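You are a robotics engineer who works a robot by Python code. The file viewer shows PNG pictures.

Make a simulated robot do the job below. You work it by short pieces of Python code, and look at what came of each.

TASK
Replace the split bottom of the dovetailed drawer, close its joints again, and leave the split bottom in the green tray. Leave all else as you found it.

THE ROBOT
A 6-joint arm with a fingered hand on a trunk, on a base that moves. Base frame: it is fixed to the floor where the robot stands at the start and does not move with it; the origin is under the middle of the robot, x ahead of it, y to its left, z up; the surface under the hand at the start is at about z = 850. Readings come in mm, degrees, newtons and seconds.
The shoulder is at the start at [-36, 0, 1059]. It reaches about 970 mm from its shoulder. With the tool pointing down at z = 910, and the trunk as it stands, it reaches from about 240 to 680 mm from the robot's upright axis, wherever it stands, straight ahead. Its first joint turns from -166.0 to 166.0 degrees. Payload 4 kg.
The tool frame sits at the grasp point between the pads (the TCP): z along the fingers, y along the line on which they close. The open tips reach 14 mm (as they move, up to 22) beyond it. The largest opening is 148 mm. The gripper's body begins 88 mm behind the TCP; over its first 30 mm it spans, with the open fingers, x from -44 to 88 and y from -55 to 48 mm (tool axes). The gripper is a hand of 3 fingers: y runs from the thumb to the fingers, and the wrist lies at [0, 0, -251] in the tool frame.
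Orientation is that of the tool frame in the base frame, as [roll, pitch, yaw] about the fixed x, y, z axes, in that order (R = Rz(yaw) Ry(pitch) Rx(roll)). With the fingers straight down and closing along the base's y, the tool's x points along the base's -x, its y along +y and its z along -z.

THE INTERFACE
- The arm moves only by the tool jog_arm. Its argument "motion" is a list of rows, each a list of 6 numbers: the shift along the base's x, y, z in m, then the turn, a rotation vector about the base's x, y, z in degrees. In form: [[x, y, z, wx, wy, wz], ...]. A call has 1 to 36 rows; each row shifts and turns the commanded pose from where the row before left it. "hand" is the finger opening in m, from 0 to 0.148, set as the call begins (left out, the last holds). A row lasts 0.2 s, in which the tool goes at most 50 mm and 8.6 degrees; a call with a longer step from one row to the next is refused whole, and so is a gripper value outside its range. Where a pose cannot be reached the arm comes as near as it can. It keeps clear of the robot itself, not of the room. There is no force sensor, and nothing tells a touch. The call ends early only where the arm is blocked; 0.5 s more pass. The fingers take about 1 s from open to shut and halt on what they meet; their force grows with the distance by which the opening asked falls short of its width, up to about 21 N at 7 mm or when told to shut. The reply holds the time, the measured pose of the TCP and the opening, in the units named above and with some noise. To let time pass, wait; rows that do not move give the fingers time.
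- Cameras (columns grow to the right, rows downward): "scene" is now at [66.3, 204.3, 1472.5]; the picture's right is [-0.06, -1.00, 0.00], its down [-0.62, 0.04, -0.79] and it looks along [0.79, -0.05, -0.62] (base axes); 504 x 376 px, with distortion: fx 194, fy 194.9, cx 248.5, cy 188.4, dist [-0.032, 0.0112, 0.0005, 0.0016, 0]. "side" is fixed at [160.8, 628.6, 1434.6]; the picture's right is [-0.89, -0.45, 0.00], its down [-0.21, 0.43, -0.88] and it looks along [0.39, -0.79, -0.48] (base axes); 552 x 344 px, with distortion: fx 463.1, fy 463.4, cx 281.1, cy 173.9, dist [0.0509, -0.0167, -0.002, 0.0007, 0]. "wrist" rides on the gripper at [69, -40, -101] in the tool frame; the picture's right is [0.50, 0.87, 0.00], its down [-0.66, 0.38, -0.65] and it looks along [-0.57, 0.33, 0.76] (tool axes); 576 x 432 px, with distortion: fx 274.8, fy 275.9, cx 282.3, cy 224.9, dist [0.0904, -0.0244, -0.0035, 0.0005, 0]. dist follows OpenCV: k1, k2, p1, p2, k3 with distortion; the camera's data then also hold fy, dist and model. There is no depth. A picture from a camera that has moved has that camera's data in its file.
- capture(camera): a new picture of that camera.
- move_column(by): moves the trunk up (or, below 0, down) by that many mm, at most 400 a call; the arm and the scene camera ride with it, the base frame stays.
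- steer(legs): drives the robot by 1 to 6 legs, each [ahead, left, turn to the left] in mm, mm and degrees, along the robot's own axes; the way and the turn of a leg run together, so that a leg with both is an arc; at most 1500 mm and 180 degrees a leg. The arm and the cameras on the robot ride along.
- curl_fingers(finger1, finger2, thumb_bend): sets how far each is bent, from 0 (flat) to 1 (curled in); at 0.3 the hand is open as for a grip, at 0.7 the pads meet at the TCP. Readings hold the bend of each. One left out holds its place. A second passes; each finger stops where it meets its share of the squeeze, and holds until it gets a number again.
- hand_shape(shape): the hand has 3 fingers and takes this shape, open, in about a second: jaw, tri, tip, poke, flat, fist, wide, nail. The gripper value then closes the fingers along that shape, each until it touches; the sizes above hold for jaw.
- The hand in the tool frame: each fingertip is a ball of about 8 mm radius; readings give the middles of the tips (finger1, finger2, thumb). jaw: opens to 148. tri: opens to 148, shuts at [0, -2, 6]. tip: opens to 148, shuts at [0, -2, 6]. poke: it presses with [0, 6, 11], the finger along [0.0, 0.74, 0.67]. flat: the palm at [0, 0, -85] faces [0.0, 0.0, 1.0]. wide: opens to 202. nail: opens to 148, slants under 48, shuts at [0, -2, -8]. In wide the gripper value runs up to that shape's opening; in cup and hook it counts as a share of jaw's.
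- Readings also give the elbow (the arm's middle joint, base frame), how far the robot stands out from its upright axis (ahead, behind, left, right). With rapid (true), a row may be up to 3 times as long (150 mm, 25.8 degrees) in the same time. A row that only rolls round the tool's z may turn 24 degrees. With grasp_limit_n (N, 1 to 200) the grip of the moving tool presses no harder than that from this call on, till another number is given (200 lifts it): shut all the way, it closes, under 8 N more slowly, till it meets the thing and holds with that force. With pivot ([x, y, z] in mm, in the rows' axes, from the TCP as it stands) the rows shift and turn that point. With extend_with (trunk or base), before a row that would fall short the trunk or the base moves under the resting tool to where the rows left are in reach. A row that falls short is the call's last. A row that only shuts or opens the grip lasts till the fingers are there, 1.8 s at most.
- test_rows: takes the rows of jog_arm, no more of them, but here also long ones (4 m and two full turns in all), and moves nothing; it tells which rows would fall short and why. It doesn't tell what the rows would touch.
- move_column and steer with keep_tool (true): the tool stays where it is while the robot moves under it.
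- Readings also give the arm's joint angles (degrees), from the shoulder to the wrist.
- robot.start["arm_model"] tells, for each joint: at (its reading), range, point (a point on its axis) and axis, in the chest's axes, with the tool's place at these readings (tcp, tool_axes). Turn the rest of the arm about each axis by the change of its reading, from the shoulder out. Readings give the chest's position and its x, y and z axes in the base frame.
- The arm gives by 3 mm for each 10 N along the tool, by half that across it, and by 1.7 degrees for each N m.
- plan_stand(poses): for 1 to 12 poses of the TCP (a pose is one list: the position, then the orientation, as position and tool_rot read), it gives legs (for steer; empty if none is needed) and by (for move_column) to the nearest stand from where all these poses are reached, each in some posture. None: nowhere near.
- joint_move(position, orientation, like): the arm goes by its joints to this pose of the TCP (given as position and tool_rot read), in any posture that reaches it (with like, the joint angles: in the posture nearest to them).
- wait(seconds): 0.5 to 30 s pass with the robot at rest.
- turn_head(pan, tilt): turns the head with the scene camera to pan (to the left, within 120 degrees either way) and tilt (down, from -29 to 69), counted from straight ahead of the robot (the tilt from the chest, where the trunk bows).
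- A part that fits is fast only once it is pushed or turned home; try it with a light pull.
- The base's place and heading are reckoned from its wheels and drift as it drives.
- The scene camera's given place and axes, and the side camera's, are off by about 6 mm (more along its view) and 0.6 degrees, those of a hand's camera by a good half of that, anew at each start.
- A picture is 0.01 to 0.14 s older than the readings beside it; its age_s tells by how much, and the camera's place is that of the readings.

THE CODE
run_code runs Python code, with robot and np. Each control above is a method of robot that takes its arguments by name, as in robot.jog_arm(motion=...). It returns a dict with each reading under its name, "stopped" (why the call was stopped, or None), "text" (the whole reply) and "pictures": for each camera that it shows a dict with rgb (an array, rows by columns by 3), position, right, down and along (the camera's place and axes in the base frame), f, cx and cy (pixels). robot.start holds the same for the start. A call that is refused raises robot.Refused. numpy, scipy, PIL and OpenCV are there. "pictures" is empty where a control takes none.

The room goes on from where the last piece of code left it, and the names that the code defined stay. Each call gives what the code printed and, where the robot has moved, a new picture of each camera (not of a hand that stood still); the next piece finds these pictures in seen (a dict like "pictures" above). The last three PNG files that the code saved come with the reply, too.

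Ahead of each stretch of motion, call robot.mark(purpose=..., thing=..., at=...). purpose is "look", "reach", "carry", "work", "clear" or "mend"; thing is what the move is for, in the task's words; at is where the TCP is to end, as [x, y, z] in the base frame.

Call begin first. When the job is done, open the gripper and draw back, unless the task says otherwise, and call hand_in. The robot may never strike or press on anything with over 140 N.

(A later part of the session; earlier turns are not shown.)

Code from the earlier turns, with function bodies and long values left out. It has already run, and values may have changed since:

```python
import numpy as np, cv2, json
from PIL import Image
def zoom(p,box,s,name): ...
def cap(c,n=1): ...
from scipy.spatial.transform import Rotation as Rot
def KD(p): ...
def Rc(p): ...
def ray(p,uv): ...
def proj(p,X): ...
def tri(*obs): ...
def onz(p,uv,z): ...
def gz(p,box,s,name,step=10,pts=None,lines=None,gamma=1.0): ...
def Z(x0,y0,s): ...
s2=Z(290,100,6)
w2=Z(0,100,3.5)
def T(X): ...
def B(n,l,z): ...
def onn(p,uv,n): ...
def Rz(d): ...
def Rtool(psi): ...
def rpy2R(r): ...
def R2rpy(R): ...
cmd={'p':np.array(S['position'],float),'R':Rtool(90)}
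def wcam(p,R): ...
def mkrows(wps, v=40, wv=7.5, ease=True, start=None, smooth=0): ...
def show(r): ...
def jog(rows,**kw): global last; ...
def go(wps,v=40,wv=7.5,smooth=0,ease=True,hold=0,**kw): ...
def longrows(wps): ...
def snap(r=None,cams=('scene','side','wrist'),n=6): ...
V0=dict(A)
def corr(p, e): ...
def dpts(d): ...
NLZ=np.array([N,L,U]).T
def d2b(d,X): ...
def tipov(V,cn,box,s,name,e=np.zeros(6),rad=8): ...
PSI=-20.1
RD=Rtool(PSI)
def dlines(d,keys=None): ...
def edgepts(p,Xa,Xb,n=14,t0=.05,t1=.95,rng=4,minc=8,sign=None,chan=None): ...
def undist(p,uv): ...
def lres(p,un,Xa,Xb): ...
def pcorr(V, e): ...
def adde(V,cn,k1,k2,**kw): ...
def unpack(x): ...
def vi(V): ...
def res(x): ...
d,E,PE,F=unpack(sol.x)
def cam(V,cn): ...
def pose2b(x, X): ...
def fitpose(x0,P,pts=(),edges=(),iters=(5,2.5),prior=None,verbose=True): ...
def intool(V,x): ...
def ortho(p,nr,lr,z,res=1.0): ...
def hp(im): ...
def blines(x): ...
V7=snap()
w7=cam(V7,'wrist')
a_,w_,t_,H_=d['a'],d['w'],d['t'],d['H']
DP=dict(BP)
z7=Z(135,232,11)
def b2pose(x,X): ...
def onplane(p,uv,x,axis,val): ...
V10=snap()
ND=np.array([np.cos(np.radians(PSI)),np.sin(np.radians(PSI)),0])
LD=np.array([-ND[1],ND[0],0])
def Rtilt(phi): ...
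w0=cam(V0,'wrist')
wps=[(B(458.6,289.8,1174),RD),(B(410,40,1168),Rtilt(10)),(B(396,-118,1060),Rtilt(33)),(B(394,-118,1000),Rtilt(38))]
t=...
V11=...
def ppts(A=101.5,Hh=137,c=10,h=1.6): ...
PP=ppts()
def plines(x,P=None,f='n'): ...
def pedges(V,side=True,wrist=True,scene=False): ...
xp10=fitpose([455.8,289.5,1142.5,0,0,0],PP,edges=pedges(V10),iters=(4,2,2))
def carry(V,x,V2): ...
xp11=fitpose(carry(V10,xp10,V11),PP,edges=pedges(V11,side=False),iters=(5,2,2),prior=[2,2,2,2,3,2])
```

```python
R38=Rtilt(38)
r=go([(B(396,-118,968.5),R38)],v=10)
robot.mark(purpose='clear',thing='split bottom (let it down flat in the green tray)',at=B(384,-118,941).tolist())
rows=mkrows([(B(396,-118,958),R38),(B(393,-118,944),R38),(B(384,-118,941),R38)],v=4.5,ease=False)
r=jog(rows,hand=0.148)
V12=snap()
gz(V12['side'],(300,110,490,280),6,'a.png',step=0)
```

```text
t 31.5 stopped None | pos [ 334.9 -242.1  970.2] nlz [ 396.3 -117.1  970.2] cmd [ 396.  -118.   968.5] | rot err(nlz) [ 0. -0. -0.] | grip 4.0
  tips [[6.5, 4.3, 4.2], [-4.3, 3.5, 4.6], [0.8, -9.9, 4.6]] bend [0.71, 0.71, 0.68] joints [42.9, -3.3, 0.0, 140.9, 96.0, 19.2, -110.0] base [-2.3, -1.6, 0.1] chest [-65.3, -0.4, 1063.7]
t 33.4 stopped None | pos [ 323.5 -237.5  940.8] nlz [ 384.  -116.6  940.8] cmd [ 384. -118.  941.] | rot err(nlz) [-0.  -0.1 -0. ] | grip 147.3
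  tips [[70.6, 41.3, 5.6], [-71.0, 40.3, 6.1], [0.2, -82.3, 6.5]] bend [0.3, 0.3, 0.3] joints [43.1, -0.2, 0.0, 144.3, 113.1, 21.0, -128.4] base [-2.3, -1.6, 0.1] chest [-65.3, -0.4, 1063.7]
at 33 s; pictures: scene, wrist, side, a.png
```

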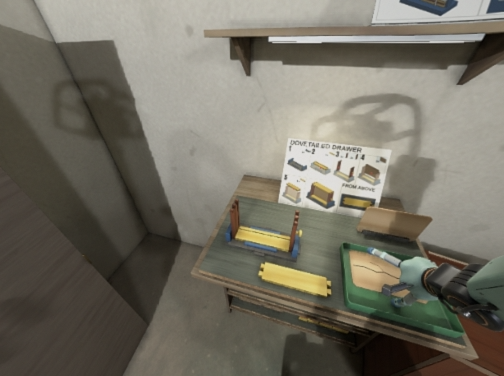

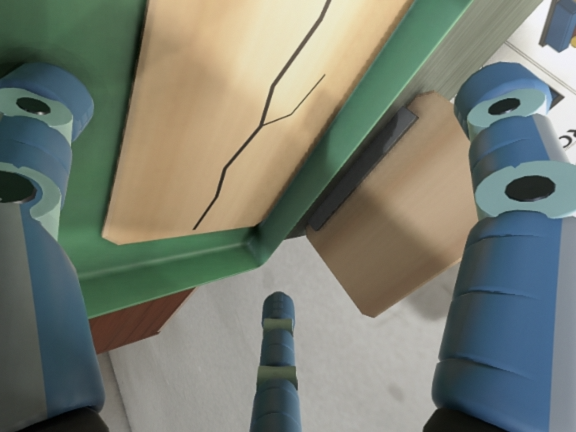

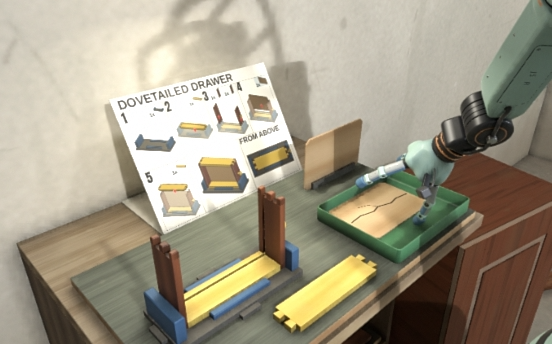

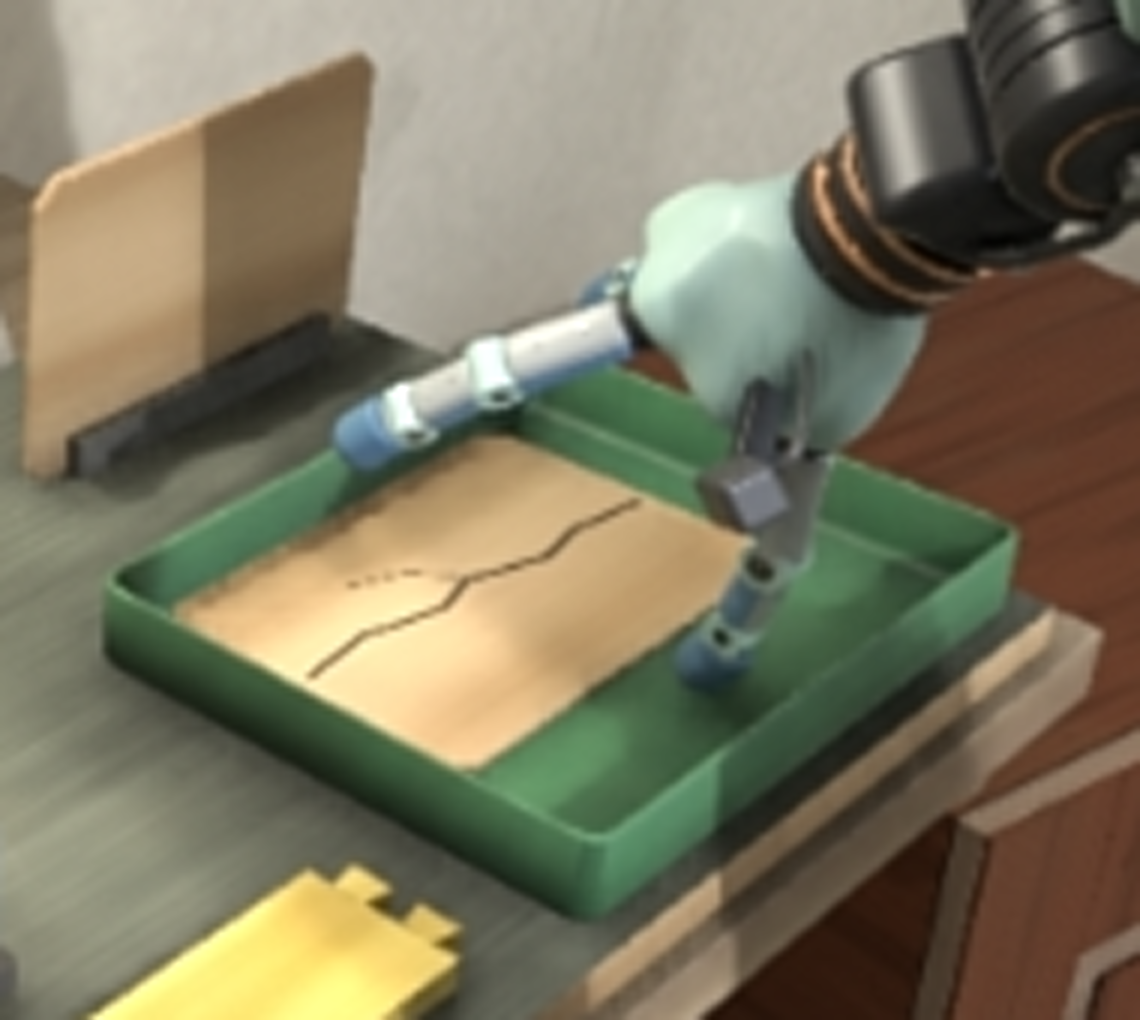

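```python
# panel height from the split one
s10=cam(V10,'side'); PP=ppts(Hh=132.5)
xp10=fitpose(xp10,PP,edges=pedges(V10),iters=(3,2,2))
print(intool(V10,xp10))
for nm,(k1,k2) in {'bottom':('BLn','BRn'),'top':('TLf','TRf')}.items():
    q=edgepts(s10,pose2b(xp10,PP[k1])[0],pose2b(xp10,PP[k2])[0],t0=.2,t1=.9,rng=3,minc=4,chan=[1,-1,0],sign=1); q2=edgepts(s10,pose2b(xp10,PP[k1])[0],pose2b(xp10,PP[k2])[0],t0=.2,t1=.9,rng=3,minc=4,chan=[1,-1,0],sign=-1)
    for qq in(q,q2):
        if len(qq): print(nm,[onplane(s10,uv,xp10,0,PP[k1][0])[2] for uv in qq])
s12=cam(V12,'side'); w12=cam(V12,'wrist'); w11=cam(V11,'wrist')
zs=Z(300,110,6)
xn=fitpose([590,-160,1001,0,0,0],PP,pts=[(s12,'TLn',zs(57,168),1),(s12,'TRn',zs(358,53),1),(s12,'URn',zs(374,68),1),(w12,'TRn',(374,317.5),1),(w12,'URn',(363,315),1),(w11,'TRn',(334,275.5),1),(w11,'TLn',(483,141),1),(w0,'TLn',w2(580,670),1)],iters=(3,),prior=[20,20,20,1,1,3])
ed=[(s12,'TLf','TRf',{}),(s12,'URn','DRn',{}),(s12,'ULf','DLf',{}),(w12,'URn','DRn',{}),(w12,'TLf','TRf',dict(t0=.55)),(w11,'TLf','TRf',dict(t0=.03,t1=.25,n=6)),(w11,'ULf','DLf',dict(t1=.6)),(w0,'ULf','DLf',{})]
xn=fitpose(xn,PP,edges=ed,iters=(3,2),prior=[9,9,9,.3,1,3])
gz(s12,(295,112,375,198),10,'a.png',step=0,lines=plines(xn)); gz(w12,(290,70,490,330),4,'b.png',step=0,lines=plines(xn)); gz(w11,(290,40,500,290),4,'c.png',step=0,lines=plines(xn))
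```

```text
TLf TRf [0.1, 0.1, 0.1, 0.1, 0.2, -0.7, -0.6, -0.5, -0.4, -0.4]
   TLf TRf [0.0, 0.1, 0.0, 0.1, 0.2, 0.2, 0.3, 0.4]
   BLn BRn [-0.2, -0.3, -0.1, -0.1, 0.1, 0.1, 0.2, 0.3, 0.3, 0.3, 0.4, 0.5, 0.5, -1.0, -0.7]
   URn DRn [-0.0, 0.0, -0.1, 0.1, 0.2, 0.3, 0.1, 0.3]
   TLf TRf [0.4, 0.6, 0.6, 0.8, 0.2, -1.6]
   TLf TRf [-1.2, -1.4, 1.0, 0.9]
   BLn BRn [-0.2, -0.1, -0.1, -0.4, -0.4, -0.3, -0.3, -0.2, -0.2, -0.4, -0.7, -0.6]
   URn DRn [0.3, 0.3, 0.1, 0.2, 0.1, -0.2, -0.4, 0.2]
   ULf DLf [0.2, -0.4, -0.1, -0.3, 1.3, -1.4, -1.5, -1.5]
pose [4.54740e+02 2.91160e+02 1.14446e+03 8.80000e-01 2.00000e-02 4.30000e-01] +- [0.19 0.55 0.47 0.29 0.08 0.1 ]
[  1.31  -4.54 -14.15]
bottom [np.float64(-133.05), np.float64(-132.52), np.float64(-132.67), np.float64(-132.7), np.float64(-132.52), np.float64(-132.68), np.float64(-132.48), np.float64(-132.51), np.float64(-132.46), np.float64(-132.52), np.float64(-132.28), np.float64(-132.47), np.float64(-132.08), np.float64(-132.08)]
top [np.float64(-0.87), np.float64(-0.59), np.float64(-0.31), np.float64(0.47), np.float64(-0.72), np.float64(-0.56), np.float64(1.67), np.float64(3.85), np.float64(-0.81), np.float64(-1.1), np.float64(-0.88)]
top [np.float64(-3.78), np.float64(2.38), np.float64(0.85)]
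   TLn [0.1 2.2]   TRn [ 0.9 -0.6]   URn [ 0.4 -0.5]   TRn [ 0.2 -0.1]   URn [-0.8 -1.2]   TRn [ 2.6 -0. ]   TLn [0.4 0.1]   TLn [-0.2 -2.7]
pose [ 5.83220e+02 -1.54670e+02  1.00095e+03 -7.10000e-01 -2.00000e-02
 -6.00000e-02] +- [1.2  0.58 0.62 0.38 1.   0.8 ]

   TLf TRf [-0.7, 1.3, 1.4, 1.4, 1.4, 1.5, 1.2, 1.0, 1.1, 1.1, 0.9, 1.1, 1.0, 1.1]
   URn DRn [0.3, 0.2, 0.1, 0.2, 0.2, 0.0, 0.2, 0.2, 0.1, 0.2, 0.1, 0.1, 0.1, 0.0]
   ULf DLf [0.6, 0.5, 0.3, 0.3, 0.2, 0.1, 0.1, 0.1, 0.1, -0.1, -0.2, -0.1, -0.1, -0.1]
   URn DRn [0.1, 0.0, -0.0, -0.0, 0.0, -0.0, -0.0, -0.1, -0.1, -0.1, -0.1, -0.1, -0.1, -0.1]
   TLf TRf [-0.3, -0.3, -0.2, -0.3, -0.0, -0.1, -0.2, -0.1, -0.0, -0.0, 0.0, 0.2, 0.1, 0.2]
   TLf TRf [0.4, 0.7, -0.7, -0.6, 1.2]
   ULf DLf [-0.4, -0.4, -0.3, -0.1, -0.0, -0.2, -0.1, -0.1, -0.1, 0.3, 0.3, 0.2, 0.3, 0.3]
pose [ 5.83450e+02 -1.56260e+02  1.00142e+03 -5.40000e-01 -2.18000e+00
  4.70000e-01] +- [0.62 0.21 0.23 0.21 0.47 0.17]
at 33 s; pictures: a.png, b.png, c.png
```

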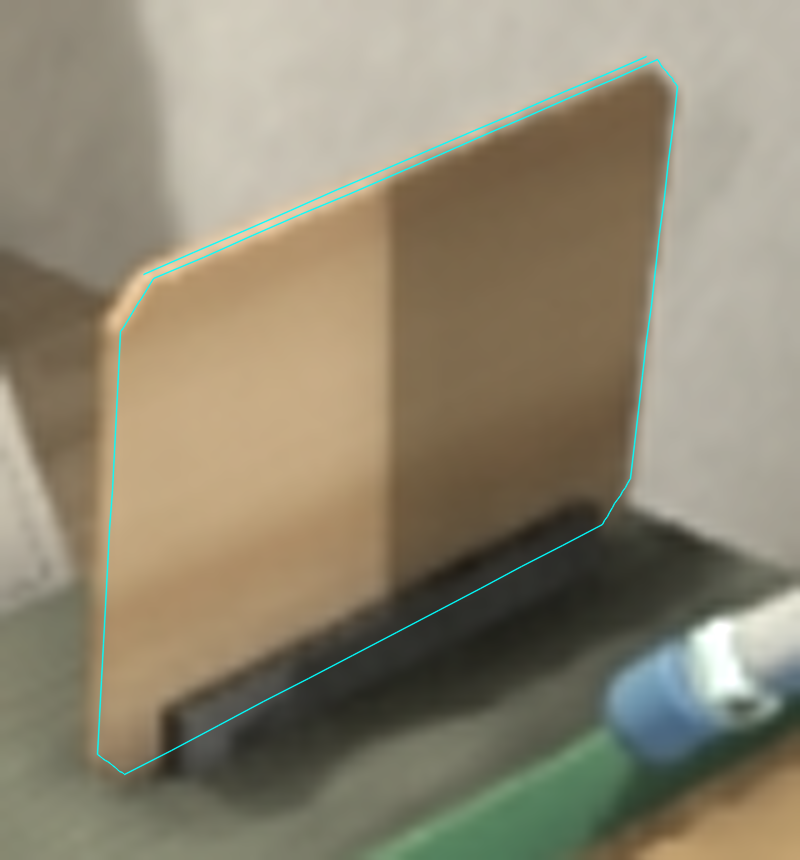

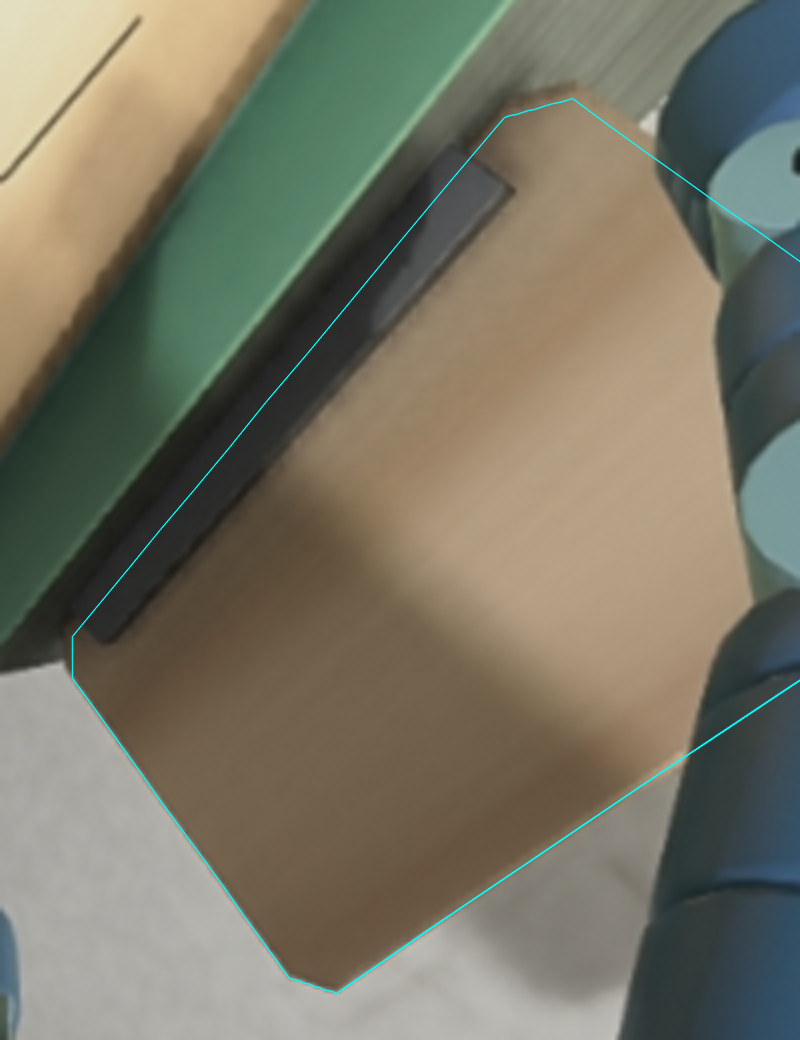

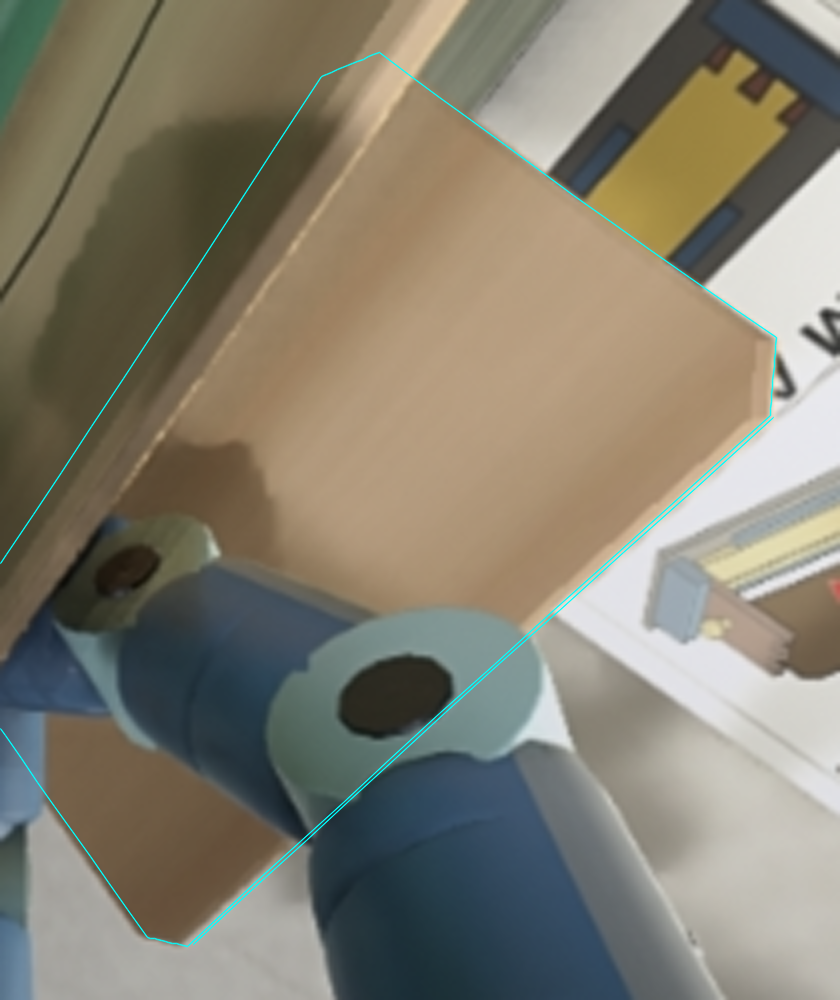

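```python
wps=[(B(398,-122,1020),Rtilt(25)),(B(500,-140,1066),Rtilt(4)),(B(587,-155,1043),RD)]
print(robot.test_rows(motion=longrows(wps+[(B(587,-155,990),RD),(B(587,-155,1030),RD),(B(500,40,1170),RD)]))['text'])
robot.mark(purpose='reach',thing='new bottom',at=B(587,-155,990).tolist())
r=go(wps,v=32,wv=5,smooth=25,hand=0.11)
V13=snap()
w13=cam(V13,'wrist')
gz(w13,(150,0,450,330),3.2,'a.png',step=0,lines=plines(xn))
```

```text
every row is in reach
fingertips at the last pose, as now bent (base frame): [[549.0, -75.0, 1164.0], [500.0, -208.0, 1164.0], [409.0, -100.0, 1164.0]]
t 36.3 stopped None | pos [ 503.1 -340.9 1044.2] nlz [ 587.8 -154.4 1044.2] cmd [ 587. -155. 1043.] | rot err(nlz) [-0.3  0.1 -0.4] | grip 109.1
  tips [[54.4, 32.5, 5.9], [-53.9, 31.1, 5.7], [-0.1, -63.1, 6.1]] bend [0.4, 0.41, 0.41] joints [34.8, 36.6, 0.0, 51.6, 5.6, 83.6, -14.6] base [-2.3, -1.6, 0.1] chest [-65.4, -0.4, 1063.7]
at 36 s; pictures: scene, wrist, side, a.png
```

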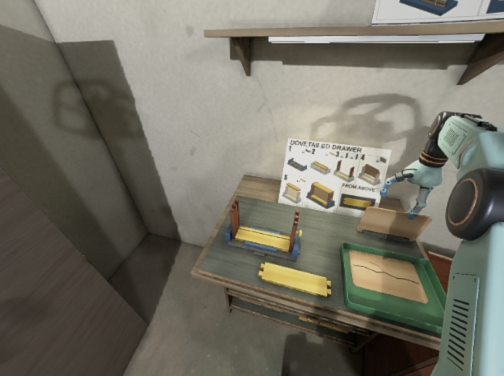

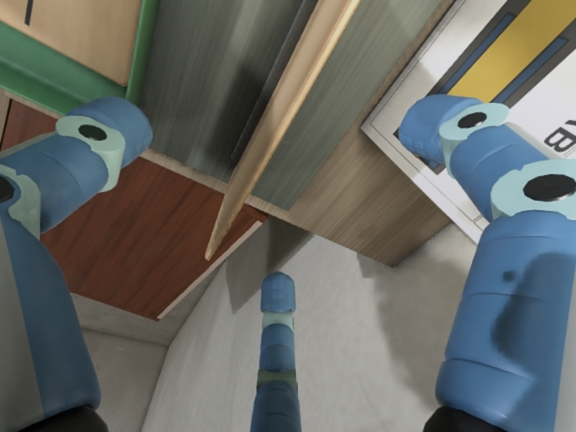

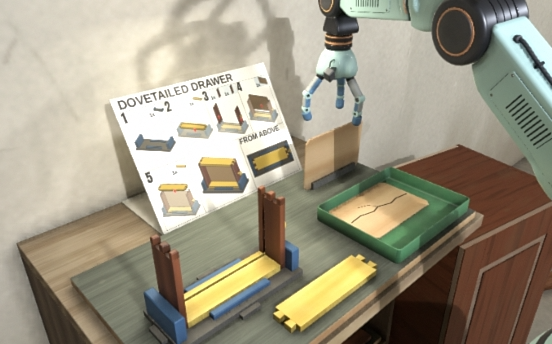

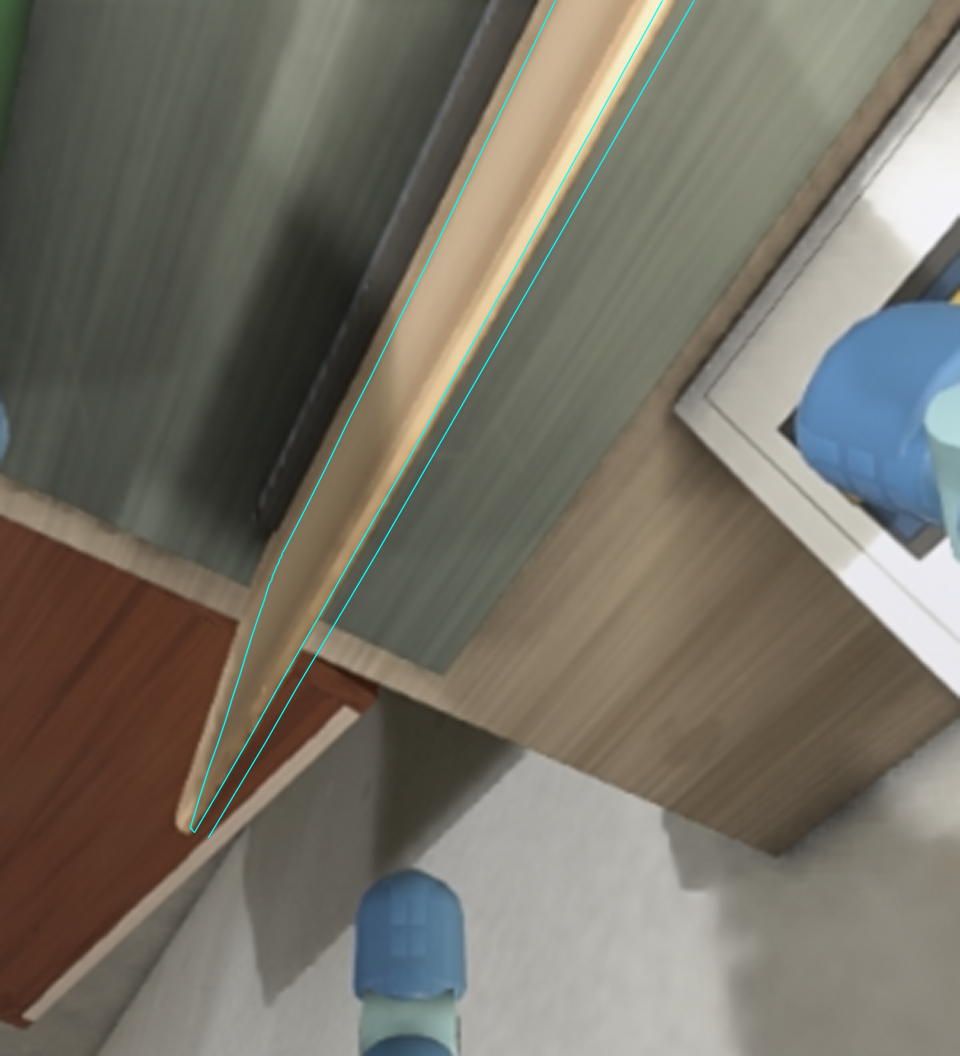

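```python
z13=Z(150,0,3.2)
x0_=xn.copy(); x0_[0]-=2.7
ed13=[(w13,'TLf','TRf',dict(t0=.1,t1=.97,n=24,s=.3)),(w13,'URn','DRn',dict(t0=.05,t1=.5,s=.3)),(s12,'URn','DRn',dict(s=1.5)),(s12,'ULf','DLf',dict(s=1.5)),(w12,'URn','DRn',dict(s=1.5)),(w12,'TLf','TRf',dict(t0=.55,s=1.5)),(w11,'ULf','DLf',dict(t1=.6,s=1.5))]
xn=fitpose(x0_,PP,edges=ed13,iters=(4,2,2),prior=[9,9,9,.3,2,3])
print(intool(V13,xn))
print([onplane(w13,z13(*uv),xn,2,-132.5+15) for uv in [(541,0),(410,265),(280,527)]])
gz(w13,(185,150,295,275),8,'a.png',step=0,lines=plines(xn))
xp7=fitpose([455.6,290,1022,0,0,0],PP,edges=[(w7,'TLf','TRf',dict(t0=.1,t1=.97,n=24,s=.3))],pts=[(w7,'TRf',z7(880,335),.5),(w7,'TRn',z7(842,332),.5)],prior=[9,9,.3,.3,.1,3]); print(intool(V7,xp7))
```

```text
TLf TRf [0.0, 0.1, 0.1, 0.0, -0.1, -0.1, 0.4, 0.2, 0.1, 0.1, -0.2, -0.1, 0.0, -0.3, -0.2, -0.5, -0.1, 0.2, -0.2, -0.1, -0.4, -0.2, 0.4]
   URn DRn [-0.1, -0.2, -0.2, -0.1, -0.1, -0.1, -0.1, 0.0, 0.0, -0.1, -0.0, 0.1, 0.1, -0.0]
   URn DRn [1.5, 1.5, 1.4, 1.5, 1.6, 1.5, 1.7, 1.6, 1.6, 1.6, 1.6, 1.6, 1.6, 1.6]
   ULf DLf [1.2, 1.2, 1.0, 1.0, 1.0, 0.9, 0.9, 1.0, 1.1, 0.8, 0.8, 0.9, 0.9, 1.0]
   TLf TRf [0.0, 0.0, 0.1, -0.0, 0.2, 0.1, 0.1, 0.2, 0.2, 0.3, 0.3, 0.4, 0.4, 0.5]
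   ULf DLf [-0.5, -0.5, -0.4, -0.2, -0.1, -0.3, -0.2, -0.1, -0.2, 0.1, 0.2, 0.1, 0.1, 0.2]
pose [ 5.80600e+02 -1.56170e+02  1.00162e+03 -5.20000e-01 -1.31000e+00
 -1.20000e-01] +- [0.1  0.37 0.43 0.27 0.2  0.08]
[-1.65 -7.06 42.6 ]
[array([  -1.53,   66.54, -117.5 ]), array([  -1.77,    8.59, -117.5 ]), array([  -1.54,  -76.27, -117.5 ])]
   TRf [-0.2 -0.1]   TRn [-1.  -1.3]
   TLf TRf [-0.1, -0.1, -0.0, -0.0, -0.0, 0.1, 0.0, 0.1, 0.1, -0.0, -0.2, -0.2, 0.3, 0.3, 0.2, -0.0, 0.2, 0.3, 0.1, -0.1, -0.1, -0.1, -0.1]
pose [4.5531e+02 2.9142e+02 1.0220e+03 1.0000e-02 0.0000e+00 1.3000e-01] +- [0.08 0.87 0.3  0.3  0.1  0.09]
[-0.15 -3.7  39.73]
at 36 s; pictures: a.png
```

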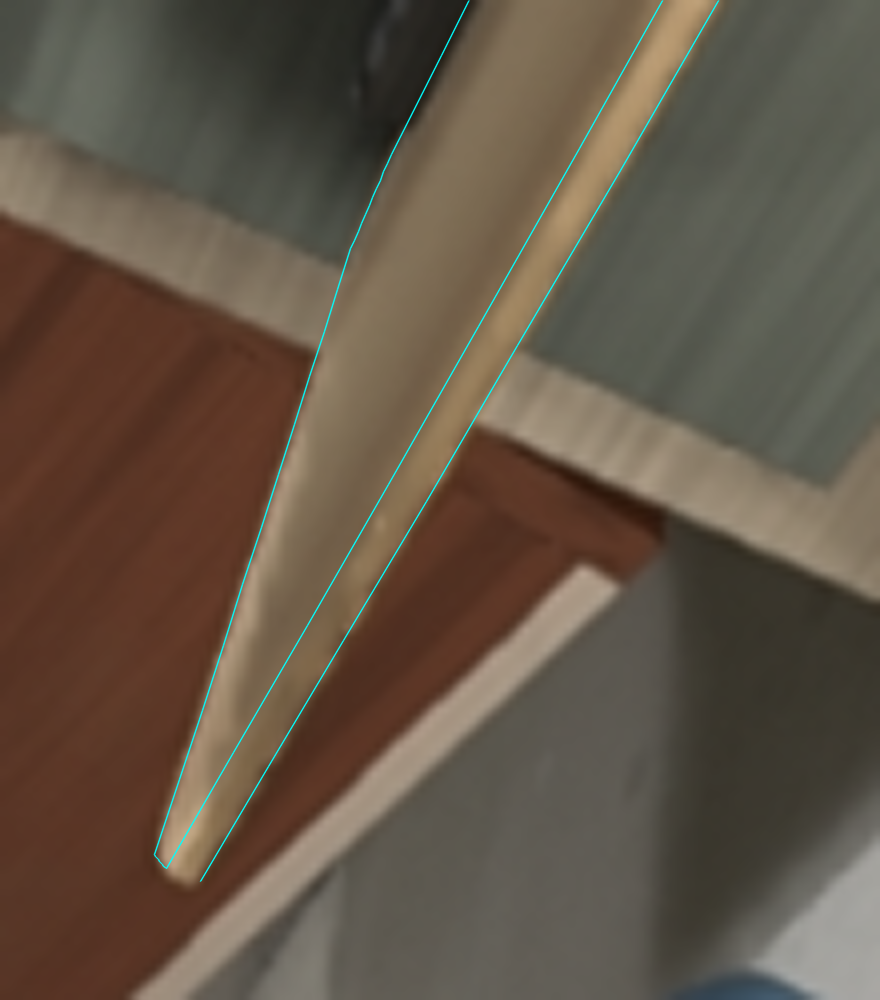

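```python
r=go([(B(584.4,-156.6,988.3),RD)],v=14,hand=0.05)
r=jog([[0.]*6],hand=0.0)
V14=snap(cams=('wrist','side'),n=4)
robot.mark(purpose='carry',thing='new bottom (to the grooves of the drawer)',at=B(458.6,290,1160).tolist())
r=jog([[0,0,z/1000,0,0,0] for z in (3,6,9,10,7)])
V15=snap()
gz(V15['side'],(280,60,400,210),6,'a.png',step=0)
```

```text
t 38.0 stopped None | pos [ 499.3 -340.5  988. ] nlz [ 584.1 -155.3  988. ] cmd [ 584.4 -156.6  988.3] | rot err(nlz) [-0.2  0.  -0.4] | grip 44.2
  tips [[23.3, 14.4, 4.3], [-23.0, 12.7, 5.1], [0.2, -29.5, 4.7]] bend [0.6, 0.6, 0.58] joints [34.5, 36.8, 0.0, 60.5, 5.7, 74.5, -15.2] base [-2.3, -1.6, 0.1] chest [-65.4, -0.4, 1063.7]
t 39.9 stopped None | pos [ 499.4 -340.7  988.2] nlz [ 584.2 -155.5  988.2] cmd [ 584.4 -156.6  988.3] | rot err(nlz) [-0.2 -0.1 -0.2] | grip 5.2
  tips [[11.2, 6.4, 6.0], [-7.7, 4.7, 6.8], [0.3, -11.6, 6.1]] bend [0.67, 0.69, 0.68] joints [34.5, 36.8, 0.0, 60.5, 5.7, 74.5, -15.2] base [-2.3, -1.6, 0.1] chest [-65.3, -0.5, 1063.7]
t 41.4 stopped None | pos [ 501.4 -341.1 1025.4] nlz [ 586.2 -155.2 1025.4] cmd [ 584.4 -156.6 1023.3] | rot err(nlz) [-0.2 -0.1 -0.2] | grip 5.7
  tips [[6.6, 3.9, 4.0], [-3.6, 3.7, 3.8], [-0.5, -10.8, 5.8]] bend [0.71, 0.71, 0.68] joints [34.7, 36.1, 0.0, 55.7, 5.6, 79.9, -14.9] base [-2.3, -1.6, 0.1] chest [-65.3, -0.4, 1063.7]
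at 41 s; pictures: scene, wrist, side, a.png
```

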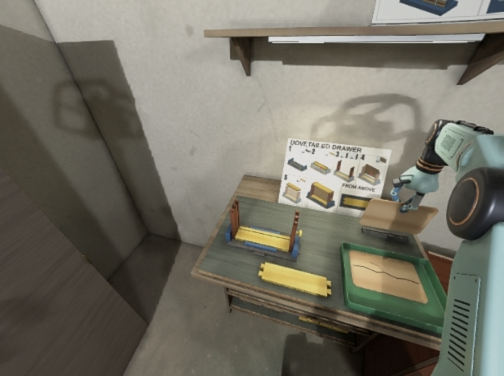

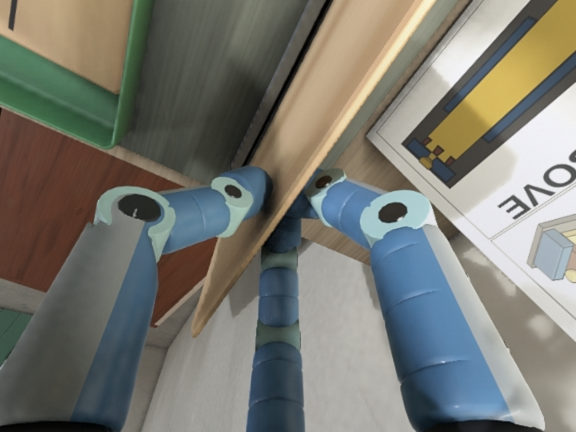

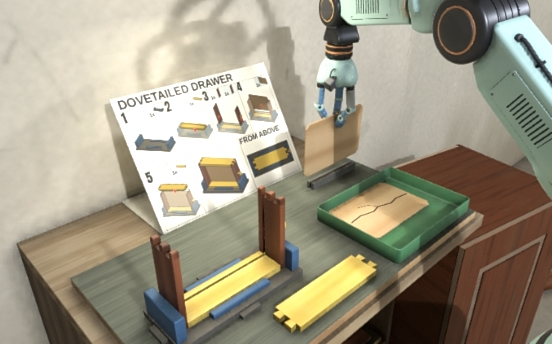

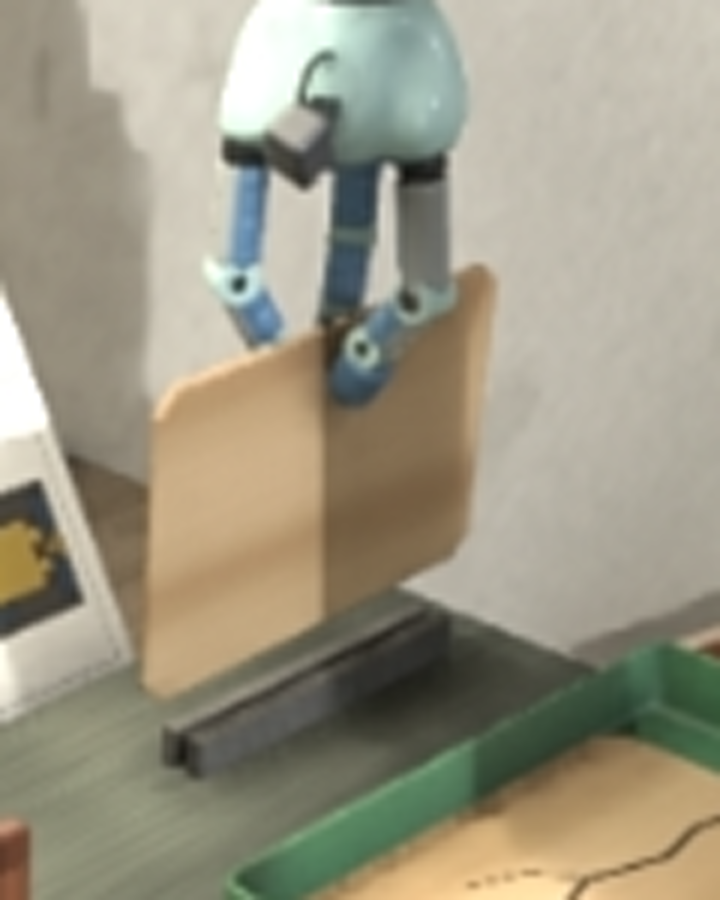

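```python
def toolpose(V,x):
    Q=V['R'].T@NLZ@Rot.from_rotvec(x[3:],degrees=True).as_matrix()@Rz(d['yaw'])@NLZ.T
    return Q
def report(V,x,P=None):
    P=P or PP
    return {k:(V['R'].T@(pose2b(x,(np.array(P[k+'n'])+P[k+'f'])/2)[0]-V['tcp'])).round(1).tolist() for k in('TL','TR','DL','DR')}
def wedges(V):
    w=cam(V,'wrist'); return [(w,'TLf','TRf',dict(t0=.25,t1=.46,n=12,s=.3)),(w,'TLf','TRf',dict(t0=.66,t1=.97,n=10,s=.3)),(w,'BLn','BRn',dict(t0=.15,t1=.75,n=16,s=.3)),(w,'URn','DRn',dict(t0=.03,t1=.5,n=8,s=.3))]
w15=cam(V15,'wrist'); w10=cam(V10,'wrist')
xq10=fitpose(xp10,PP,edges=wedges(V10),iters=(3,2),prior=[3,1,1,.5,3,3]); print(report(V10,xq10))
xq15=fitpose(carry(V10,xq10,V15),PP,edges=wedges(V15),iters=(7,3,2),prior=[3,1,1,.5,3,3]); print(report(V15,xq15))
gz(w15,(170,0,450,350),3,'a.png',step=0,lines=plines(xq15))
im=np.hstack([cv2.resize(V[c_]['rgb'][290:345,180:230],None,fx=10,fy=10,interpolation=cv2.INTER_CUBIC) for V,c_ in((V10,'wrist'),(V15,'wrist'))]); Image.fromarray(im).save('b.png')
```

```text
TLf TRf [0.7, 0.8, 0.6, 0.7, 0.6, -0.3, -0.4, -0.3, -0.2, -0.1, 0.0, 0.0]
   TLf TRf [0.5, 0.0, -0.0, 0.0, -0.1, -0.1, -0.0, -0.0, 0.0, 0.1]
   BLn BRn [-0.2, -0.2, -0.2, -0.1, -0.0, -0.0, 0.0, 0.1, 0.1, 0.1, 0.1, 0.2, 0.2, 0.2, -1.3]
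   URn DRn [-0.2, -0.1, -0.1, 0.1, 0.1, 0.2, 0.4, 0.1]
pose [4.55000e+02 2.91750e+02 1.14399e+03 8.90000e-01 1.50000e-01 2.80000e-01] +- [0.35 1.48 0.91 0.34 0.12 0.13]
{'TL': [93.4, -4.9, -15.1], 'TR': [-89.6, -3.7, -12.3], 'DL': [105.3, -4.9, 107.2], 'DR': [-97.7, -3.6, 110.4]}

   TLf TRf [-0.2, -0.0, -0.1, -0.0, 0.0, 0.4, 0.2, 0.2, 0.2, 0.1, -0.1, -0.2]
   TLf TRf [-0.6, -0.3, -0.2, 0.1, 0.0, 0.0, 0.1, 0.2, -0.0, -0.3]
   BLn BRn [0.1, -0.1, 0.0, -0.0, -0.1, -0.0, 0.1, 0.1, 0.1, -0.1, -0.1, 0.0, -0.0, -0.2, 0.1, 0.3]
   URn DRn [-0.2, -1.5, 0.1, 0.0, 0.1, -0.1, 0.1, -0.0]
pose [ 5.82580e+02 -1.53290e+02  1.03947e+03 -8.10000e-01 -1.39000e+00
  5.00000e-01] +- [0.34 0.98 0.86 0.35 0.11 0.12]
{'TL': [93.3, -4.7, -13.1], 'TR': [-89.7, -2.6, -15.0], 'DL': [102.0, -2.1, 109.4], 'DR': [-100.9, 0.3, 107.3]}
at 41 s; pictures: a.png, b.png
```

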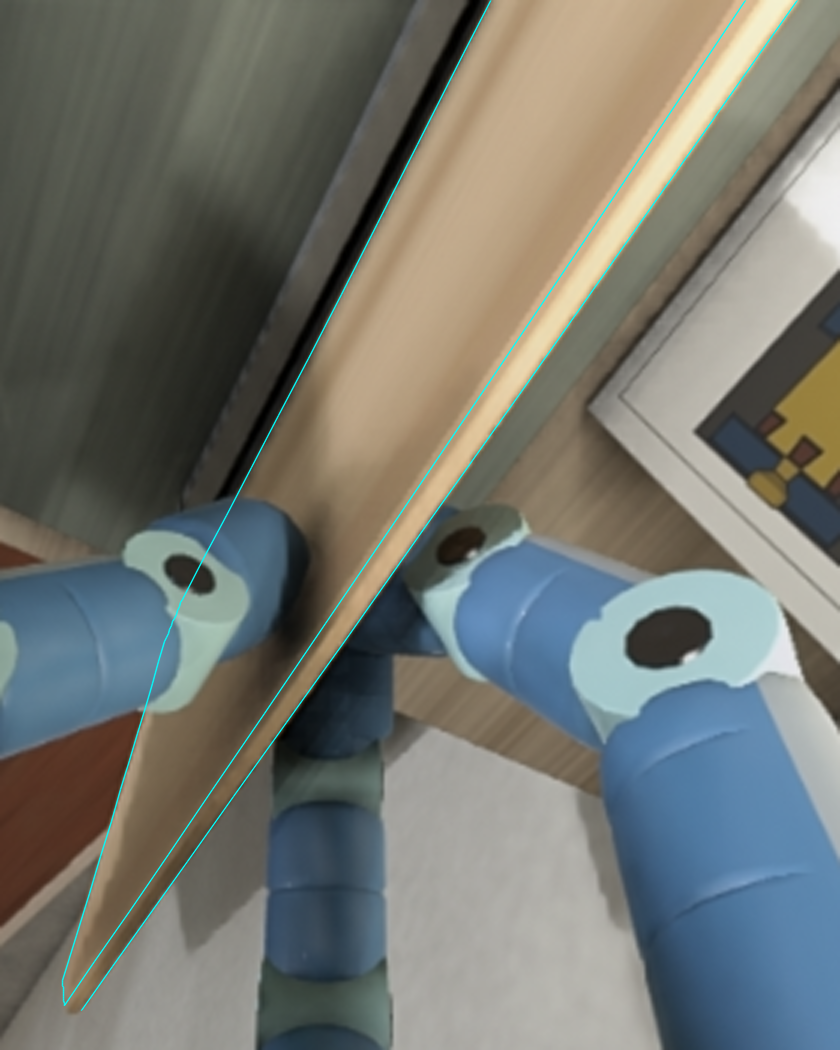

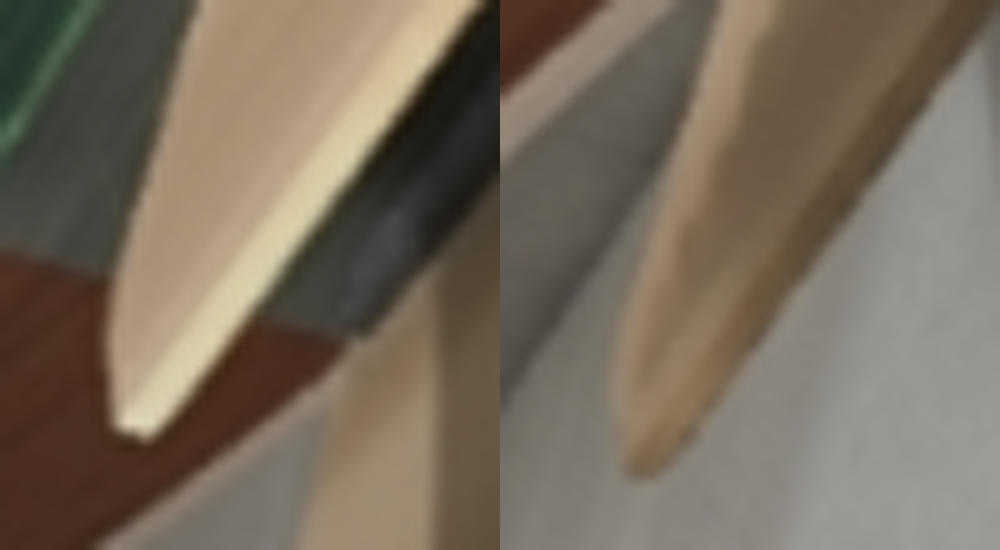

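```python
def Rx_(x): return NLZ@Rot.from_rotvec(x[3:],degrees=True).as_matrix()@NLZ.T
def aim(xc,xd,pose):
    # hand pose that takes the held part from xc (held at `pose`) to xd
    Q=Rx_(xd)@Rx_(xc).T; return (NLZ@xd[:3]+Q@(pose[0]-NLZ@xc[:3]),Q@pose[1])
xc=carry(V15,xq15,V10); print(xc.round(2))
xd=xq10.copy(); xd[3]=0.3; xd[2]+=23; xd[1]+=0.6
p1,R1=aim(xc,xd,V10['cmd']); print(T(p1),T(Rot.from_matrix(R1@RD.T).as_rotvec(degrees=True)))
r=go([(B(560,-105,1125),RD),(B(485,35,1176),R1),(p1+[0,0,20],R1),(p1,R1)],v=30,smooth=16,hold=1)
V16=snap(n=10)
w16=cam(V16,'wrist'); s16=cam(V16,'side')
xq16=fitpose(carry(V15,xq15,V16),PP,edges=wedges(V16),iters=(4,3,2),prior=[3,1,1,.5,3,3]); print(report(V16,xq16))
gz(s16,(135,100,300,260),6.5,'a.png',step=0,lines=plines(xq16))
gz(w16,(170,0,450,350),3,'b.png',step=0,lines=plines(xq16))
```

```text
[ 4.5563e+02  2.9163e+02  1.1444e+03 -6.0000e-01 -1.0900e+00  6.0000e-01]
[ 457.6  290.7 1152.5] [ 0.9  1.2 -0.3]
t 45.9 stopped None | pos [ 527.6  123.8 1153.1] nlz [ 456.5  292.  1153.1] cmd [ 457.6  290.7 1152.5] | rot err(nlz) [-0.1 -0.1  0. ] | grip 5.8
  tips [[6.6, 3.9, 4.0], [-3.6, 3.7, 3.8], [-0.5, -10.8, 5.8]] bend [0.71, 0.71, 0.68] joints [-13.5, 23.3, 0.0, 54.5, -1.0, 93.0, 33.6] base [-2.3, -1.6, 0.1] chest [-65.3, -0.5, 1063.7]

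   TLf TRf [1.1, 1.1, 1.2, 1.2, 1.1, -0.3, -0.5, -0.4, -0.1, 0.0, 0.1, -0.1]
   TLf TRf [0.5, 0.1, 0.1, -0.0, -0.1, 0.1, -0.0, -0.0, -0.1, -0.1]
   BLn BRn [-0.4, -0.4, -0.2, -0.1, -0.1, 0.0, 0.2, 0.2, 0.2, 0.3, 0.4, 0.6, 0.6, 0.6, -0.6, -0.8]
   URn DRn [-0.2, -0.2, -0.0, -0.1, 0.2, 0.2, 0.3, 0.6]
pose [4.53270e+02 2.93970e+02 1.16726e+03 2.00000e-01 6.00000e-02 6.90000e-01] +- [0.3  1.07 0.81 0.35 0.12 0.13]
{'TL': [93.6, -5.1, -13.1], 'TR': [-89.4, -2.1, -15.1], 'DL': [102.3, -2.8, 109.5], 'DR': [-100.7, 0.5, 107.3]}
at 46 s; pictures: scene, wrist, side, a.png, b.png
```

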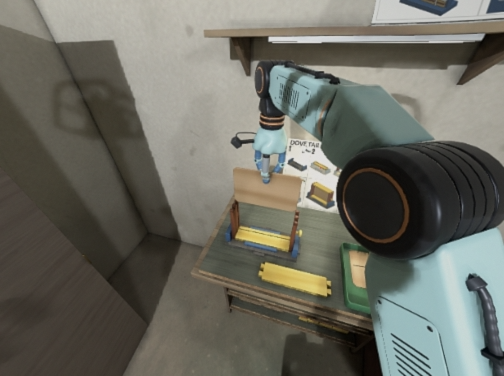

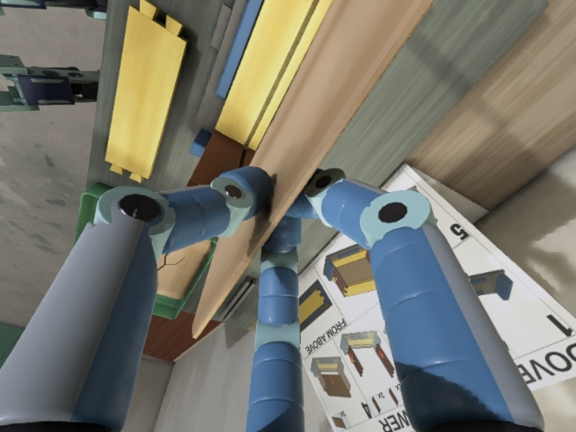

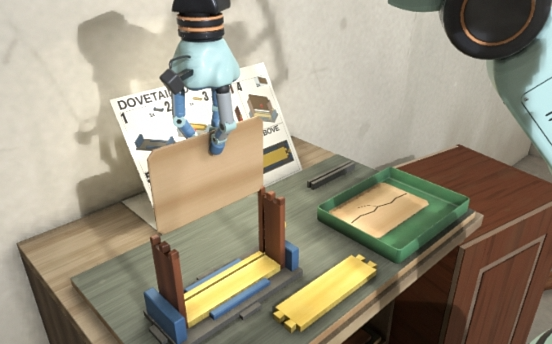

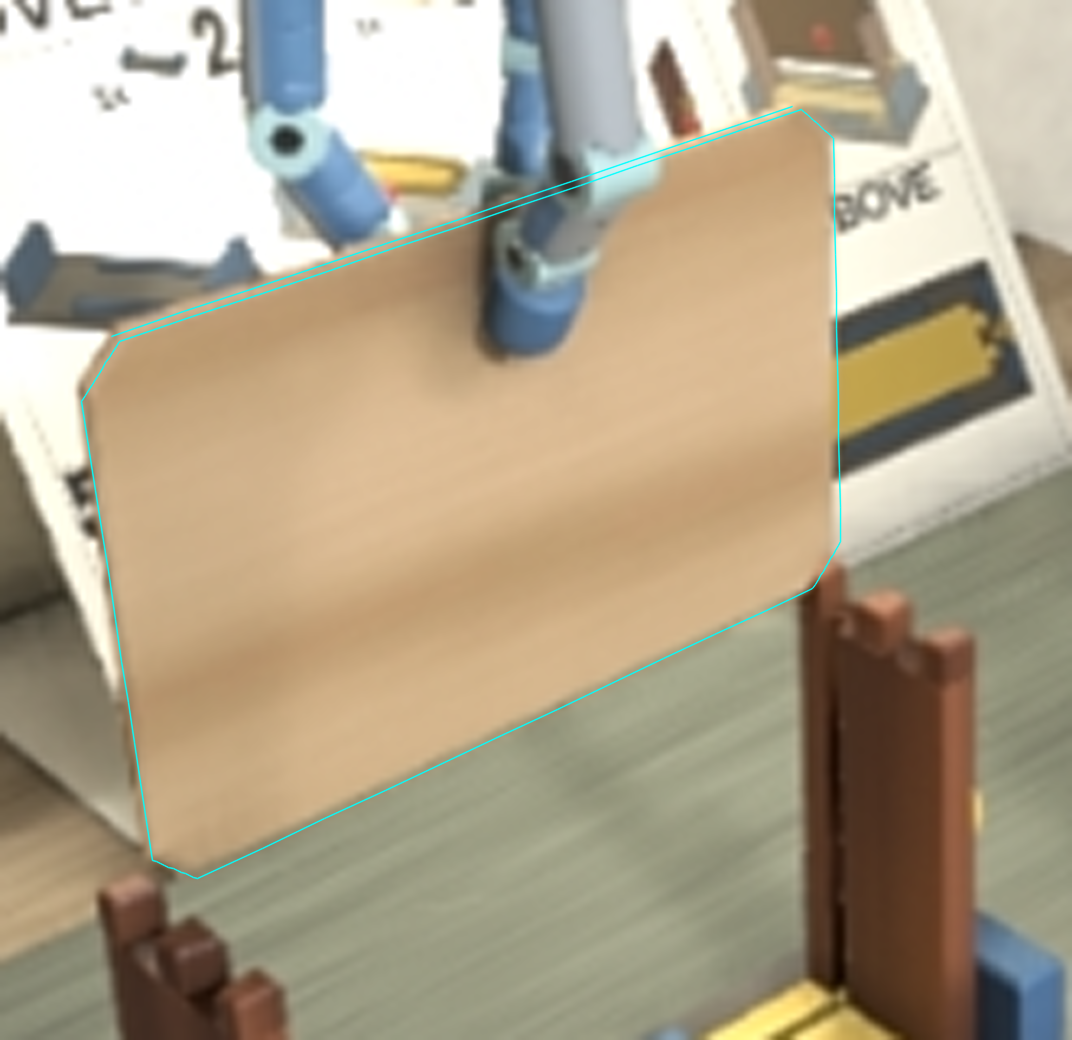

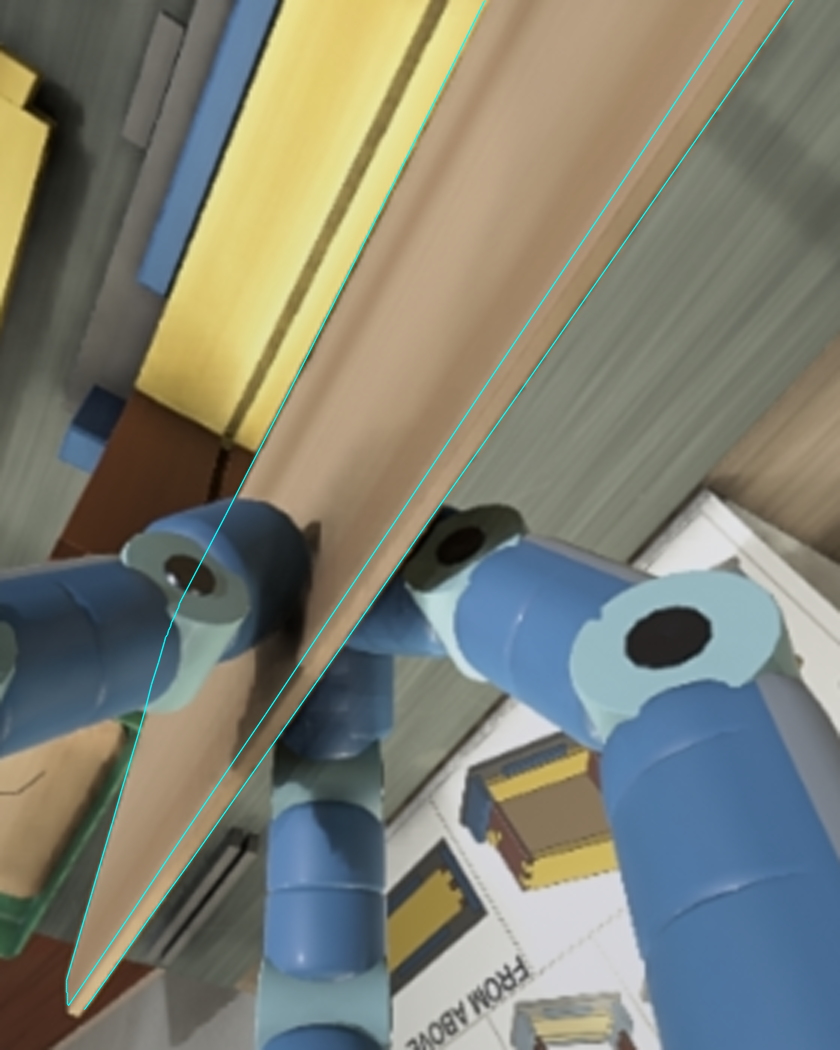

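```python
gN,gF=12.6,17.9
for s,k in((1,'L'),(-1,'R')):
    DP['GN'+k]=(gN,s*a_,-H_+t_);DP['GF'+k]=(gF,s*a_,-H_+t_);DP['GNl'+k]=(gN,s*a_,-t_);DP['GFl'+k]=(gF,s*a_,-t_)
def dedges(w,vis=.35):
    return [(w,'LNtL','LNtR',dict(t0=.25,t1=.97,n=20,s=.3,rng=2)),(w,'GNL','GNR',dict(t0=.25,t1=.97,n=20,s=.3,chan=[.6,.6,.3],sign=SG,rng=2)),(w,'GFL','GFR',dict(t0=.25,t1=.97,n=20,s=.3,chan=[.6,.6,.3],sign=-SG,rng=2)),(w,'LNtR','LFtR',dict(t0=.08,t1=.62,n=10,s=.3,rng=2)),(w,'LNtR','SNlR',dict(t0=.3,t1=vis,n=8,s=.4,rng=2,minc=5))]
SG=1
def dl2(x): return [(pose2b(x,DP[i])[0],pose2b(x,DP[j])[0]) for i,j in [('LNtL','LNtR'),('GNL','GNR'),('GFL','GFR'),('LNtR','LFtR'),('LNtR','SNlR'),('GNR','GNlR'),('GFR','GFlR'),('SNlR','SFlR')]]
XD={}
for nm,V,vis in(('10',V10,.7),('16',V16,.85)):
    XD[nm]=fitpose([440,290,1028,0,0,0.1],DP,edges=dedges(cam(V,'wrist'),vis),iters=(2,2,2),prior=[3,3,.7,.15,.15,.5])
gz(w10,(170,0,340,200),5,'a.png',step=0,lines=dl2(XD['10']));gz(w16,(170,0,340,200),5,'b.png',step=0,lines=dl2(XD['16']))
```

```text
LNtL LNtR [0.0, -0.0, -0.1, -0.1, -0.1, -0.1, -0.1, -0.0, -0.0, 0.0, -0.0, -0.1, -0.0, -0.0, 0.0, 0.0, 0.0]
   GNL GNR [-0.0, 0.0, 0.1, 0.1, 0.0, 0.0, 0.1, 0.1, 0.0, 0.1, -0.0, 0.1, 0.1, 0.1, 0.0, 0.1, 0.1, 0.1, 0.0, 0.0]
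   GFL GFR [0.0, 0.1, -0.0, 0.1, -0.1, -0.1, -0.1, 0.1, 0.0, -0.0, -0.1, -0.1, -0.1, -0.1, -0.0, -0.0, -0.0, -0.0, -0.0, 0.0]
   LNtR LFtR [-0.3, -0.2, 0.0, 0.1, 0.1, 0.1, -0.1, -0.1, 0.0, 0.0]
   LNtR SNlR [0.3, 0.2, 0.1, -0.3, -0.4, -0.2, -0.1, 0.0]
pose [4.4114e+02 2.9148e+02 1.0274e+03 2.0000e-02 5.6000e-01 5.0000e-02] +- [0.41 0.58 0.7  0.15 0.17 0.06]

   LNtL LNtR [-0.1, 0.0, -0.0, 0.0, -0.1, -0.1, 0.0, -0.0, -0.0, 0.0, -0.0, 0.0, 0.0, -0.0, 0.0, 0.1, -0.0, 0.0, 0.0]
   GNL GNR [0.0, -0.0, -0.0, 0.0, 0.1, 0.0, 0.0, 0.1, 0.1, 0.0, 0.0, 0.1, 0.0, -0.1, -0.1, 0.0, -0.1, -0.1, -0.0, -0.0]
   GFL GFR [0.1, -0.1, -0.2, 0.1, 0.0, -0.1, -0.1, 0.1, 0.1, 0.1, -0.1, -0.1, 0.1, 0.1, -0.1, 0.0, -0.0, -0.1, 0.2, 0.2]
   LNtR LFtR [-0.2, -0.1, 0.0, 0.1, 0.1, 0.1, -0.0, -0.1, -0.0, 0.1]
   LNtR SNlR [0.1, 0.2, -0.2, -0.2, -0.2, -0.1, -0.0, 0.1]
pose [4.41590e+02 2.90140e+02 1.02784e+03 1.00000e-02 4.60000e-01 1.60000e-01] +- [0.35 0.54 0.55 0.15 0.15 0.07]
at 46 s; pictures: a.png, b.png
```

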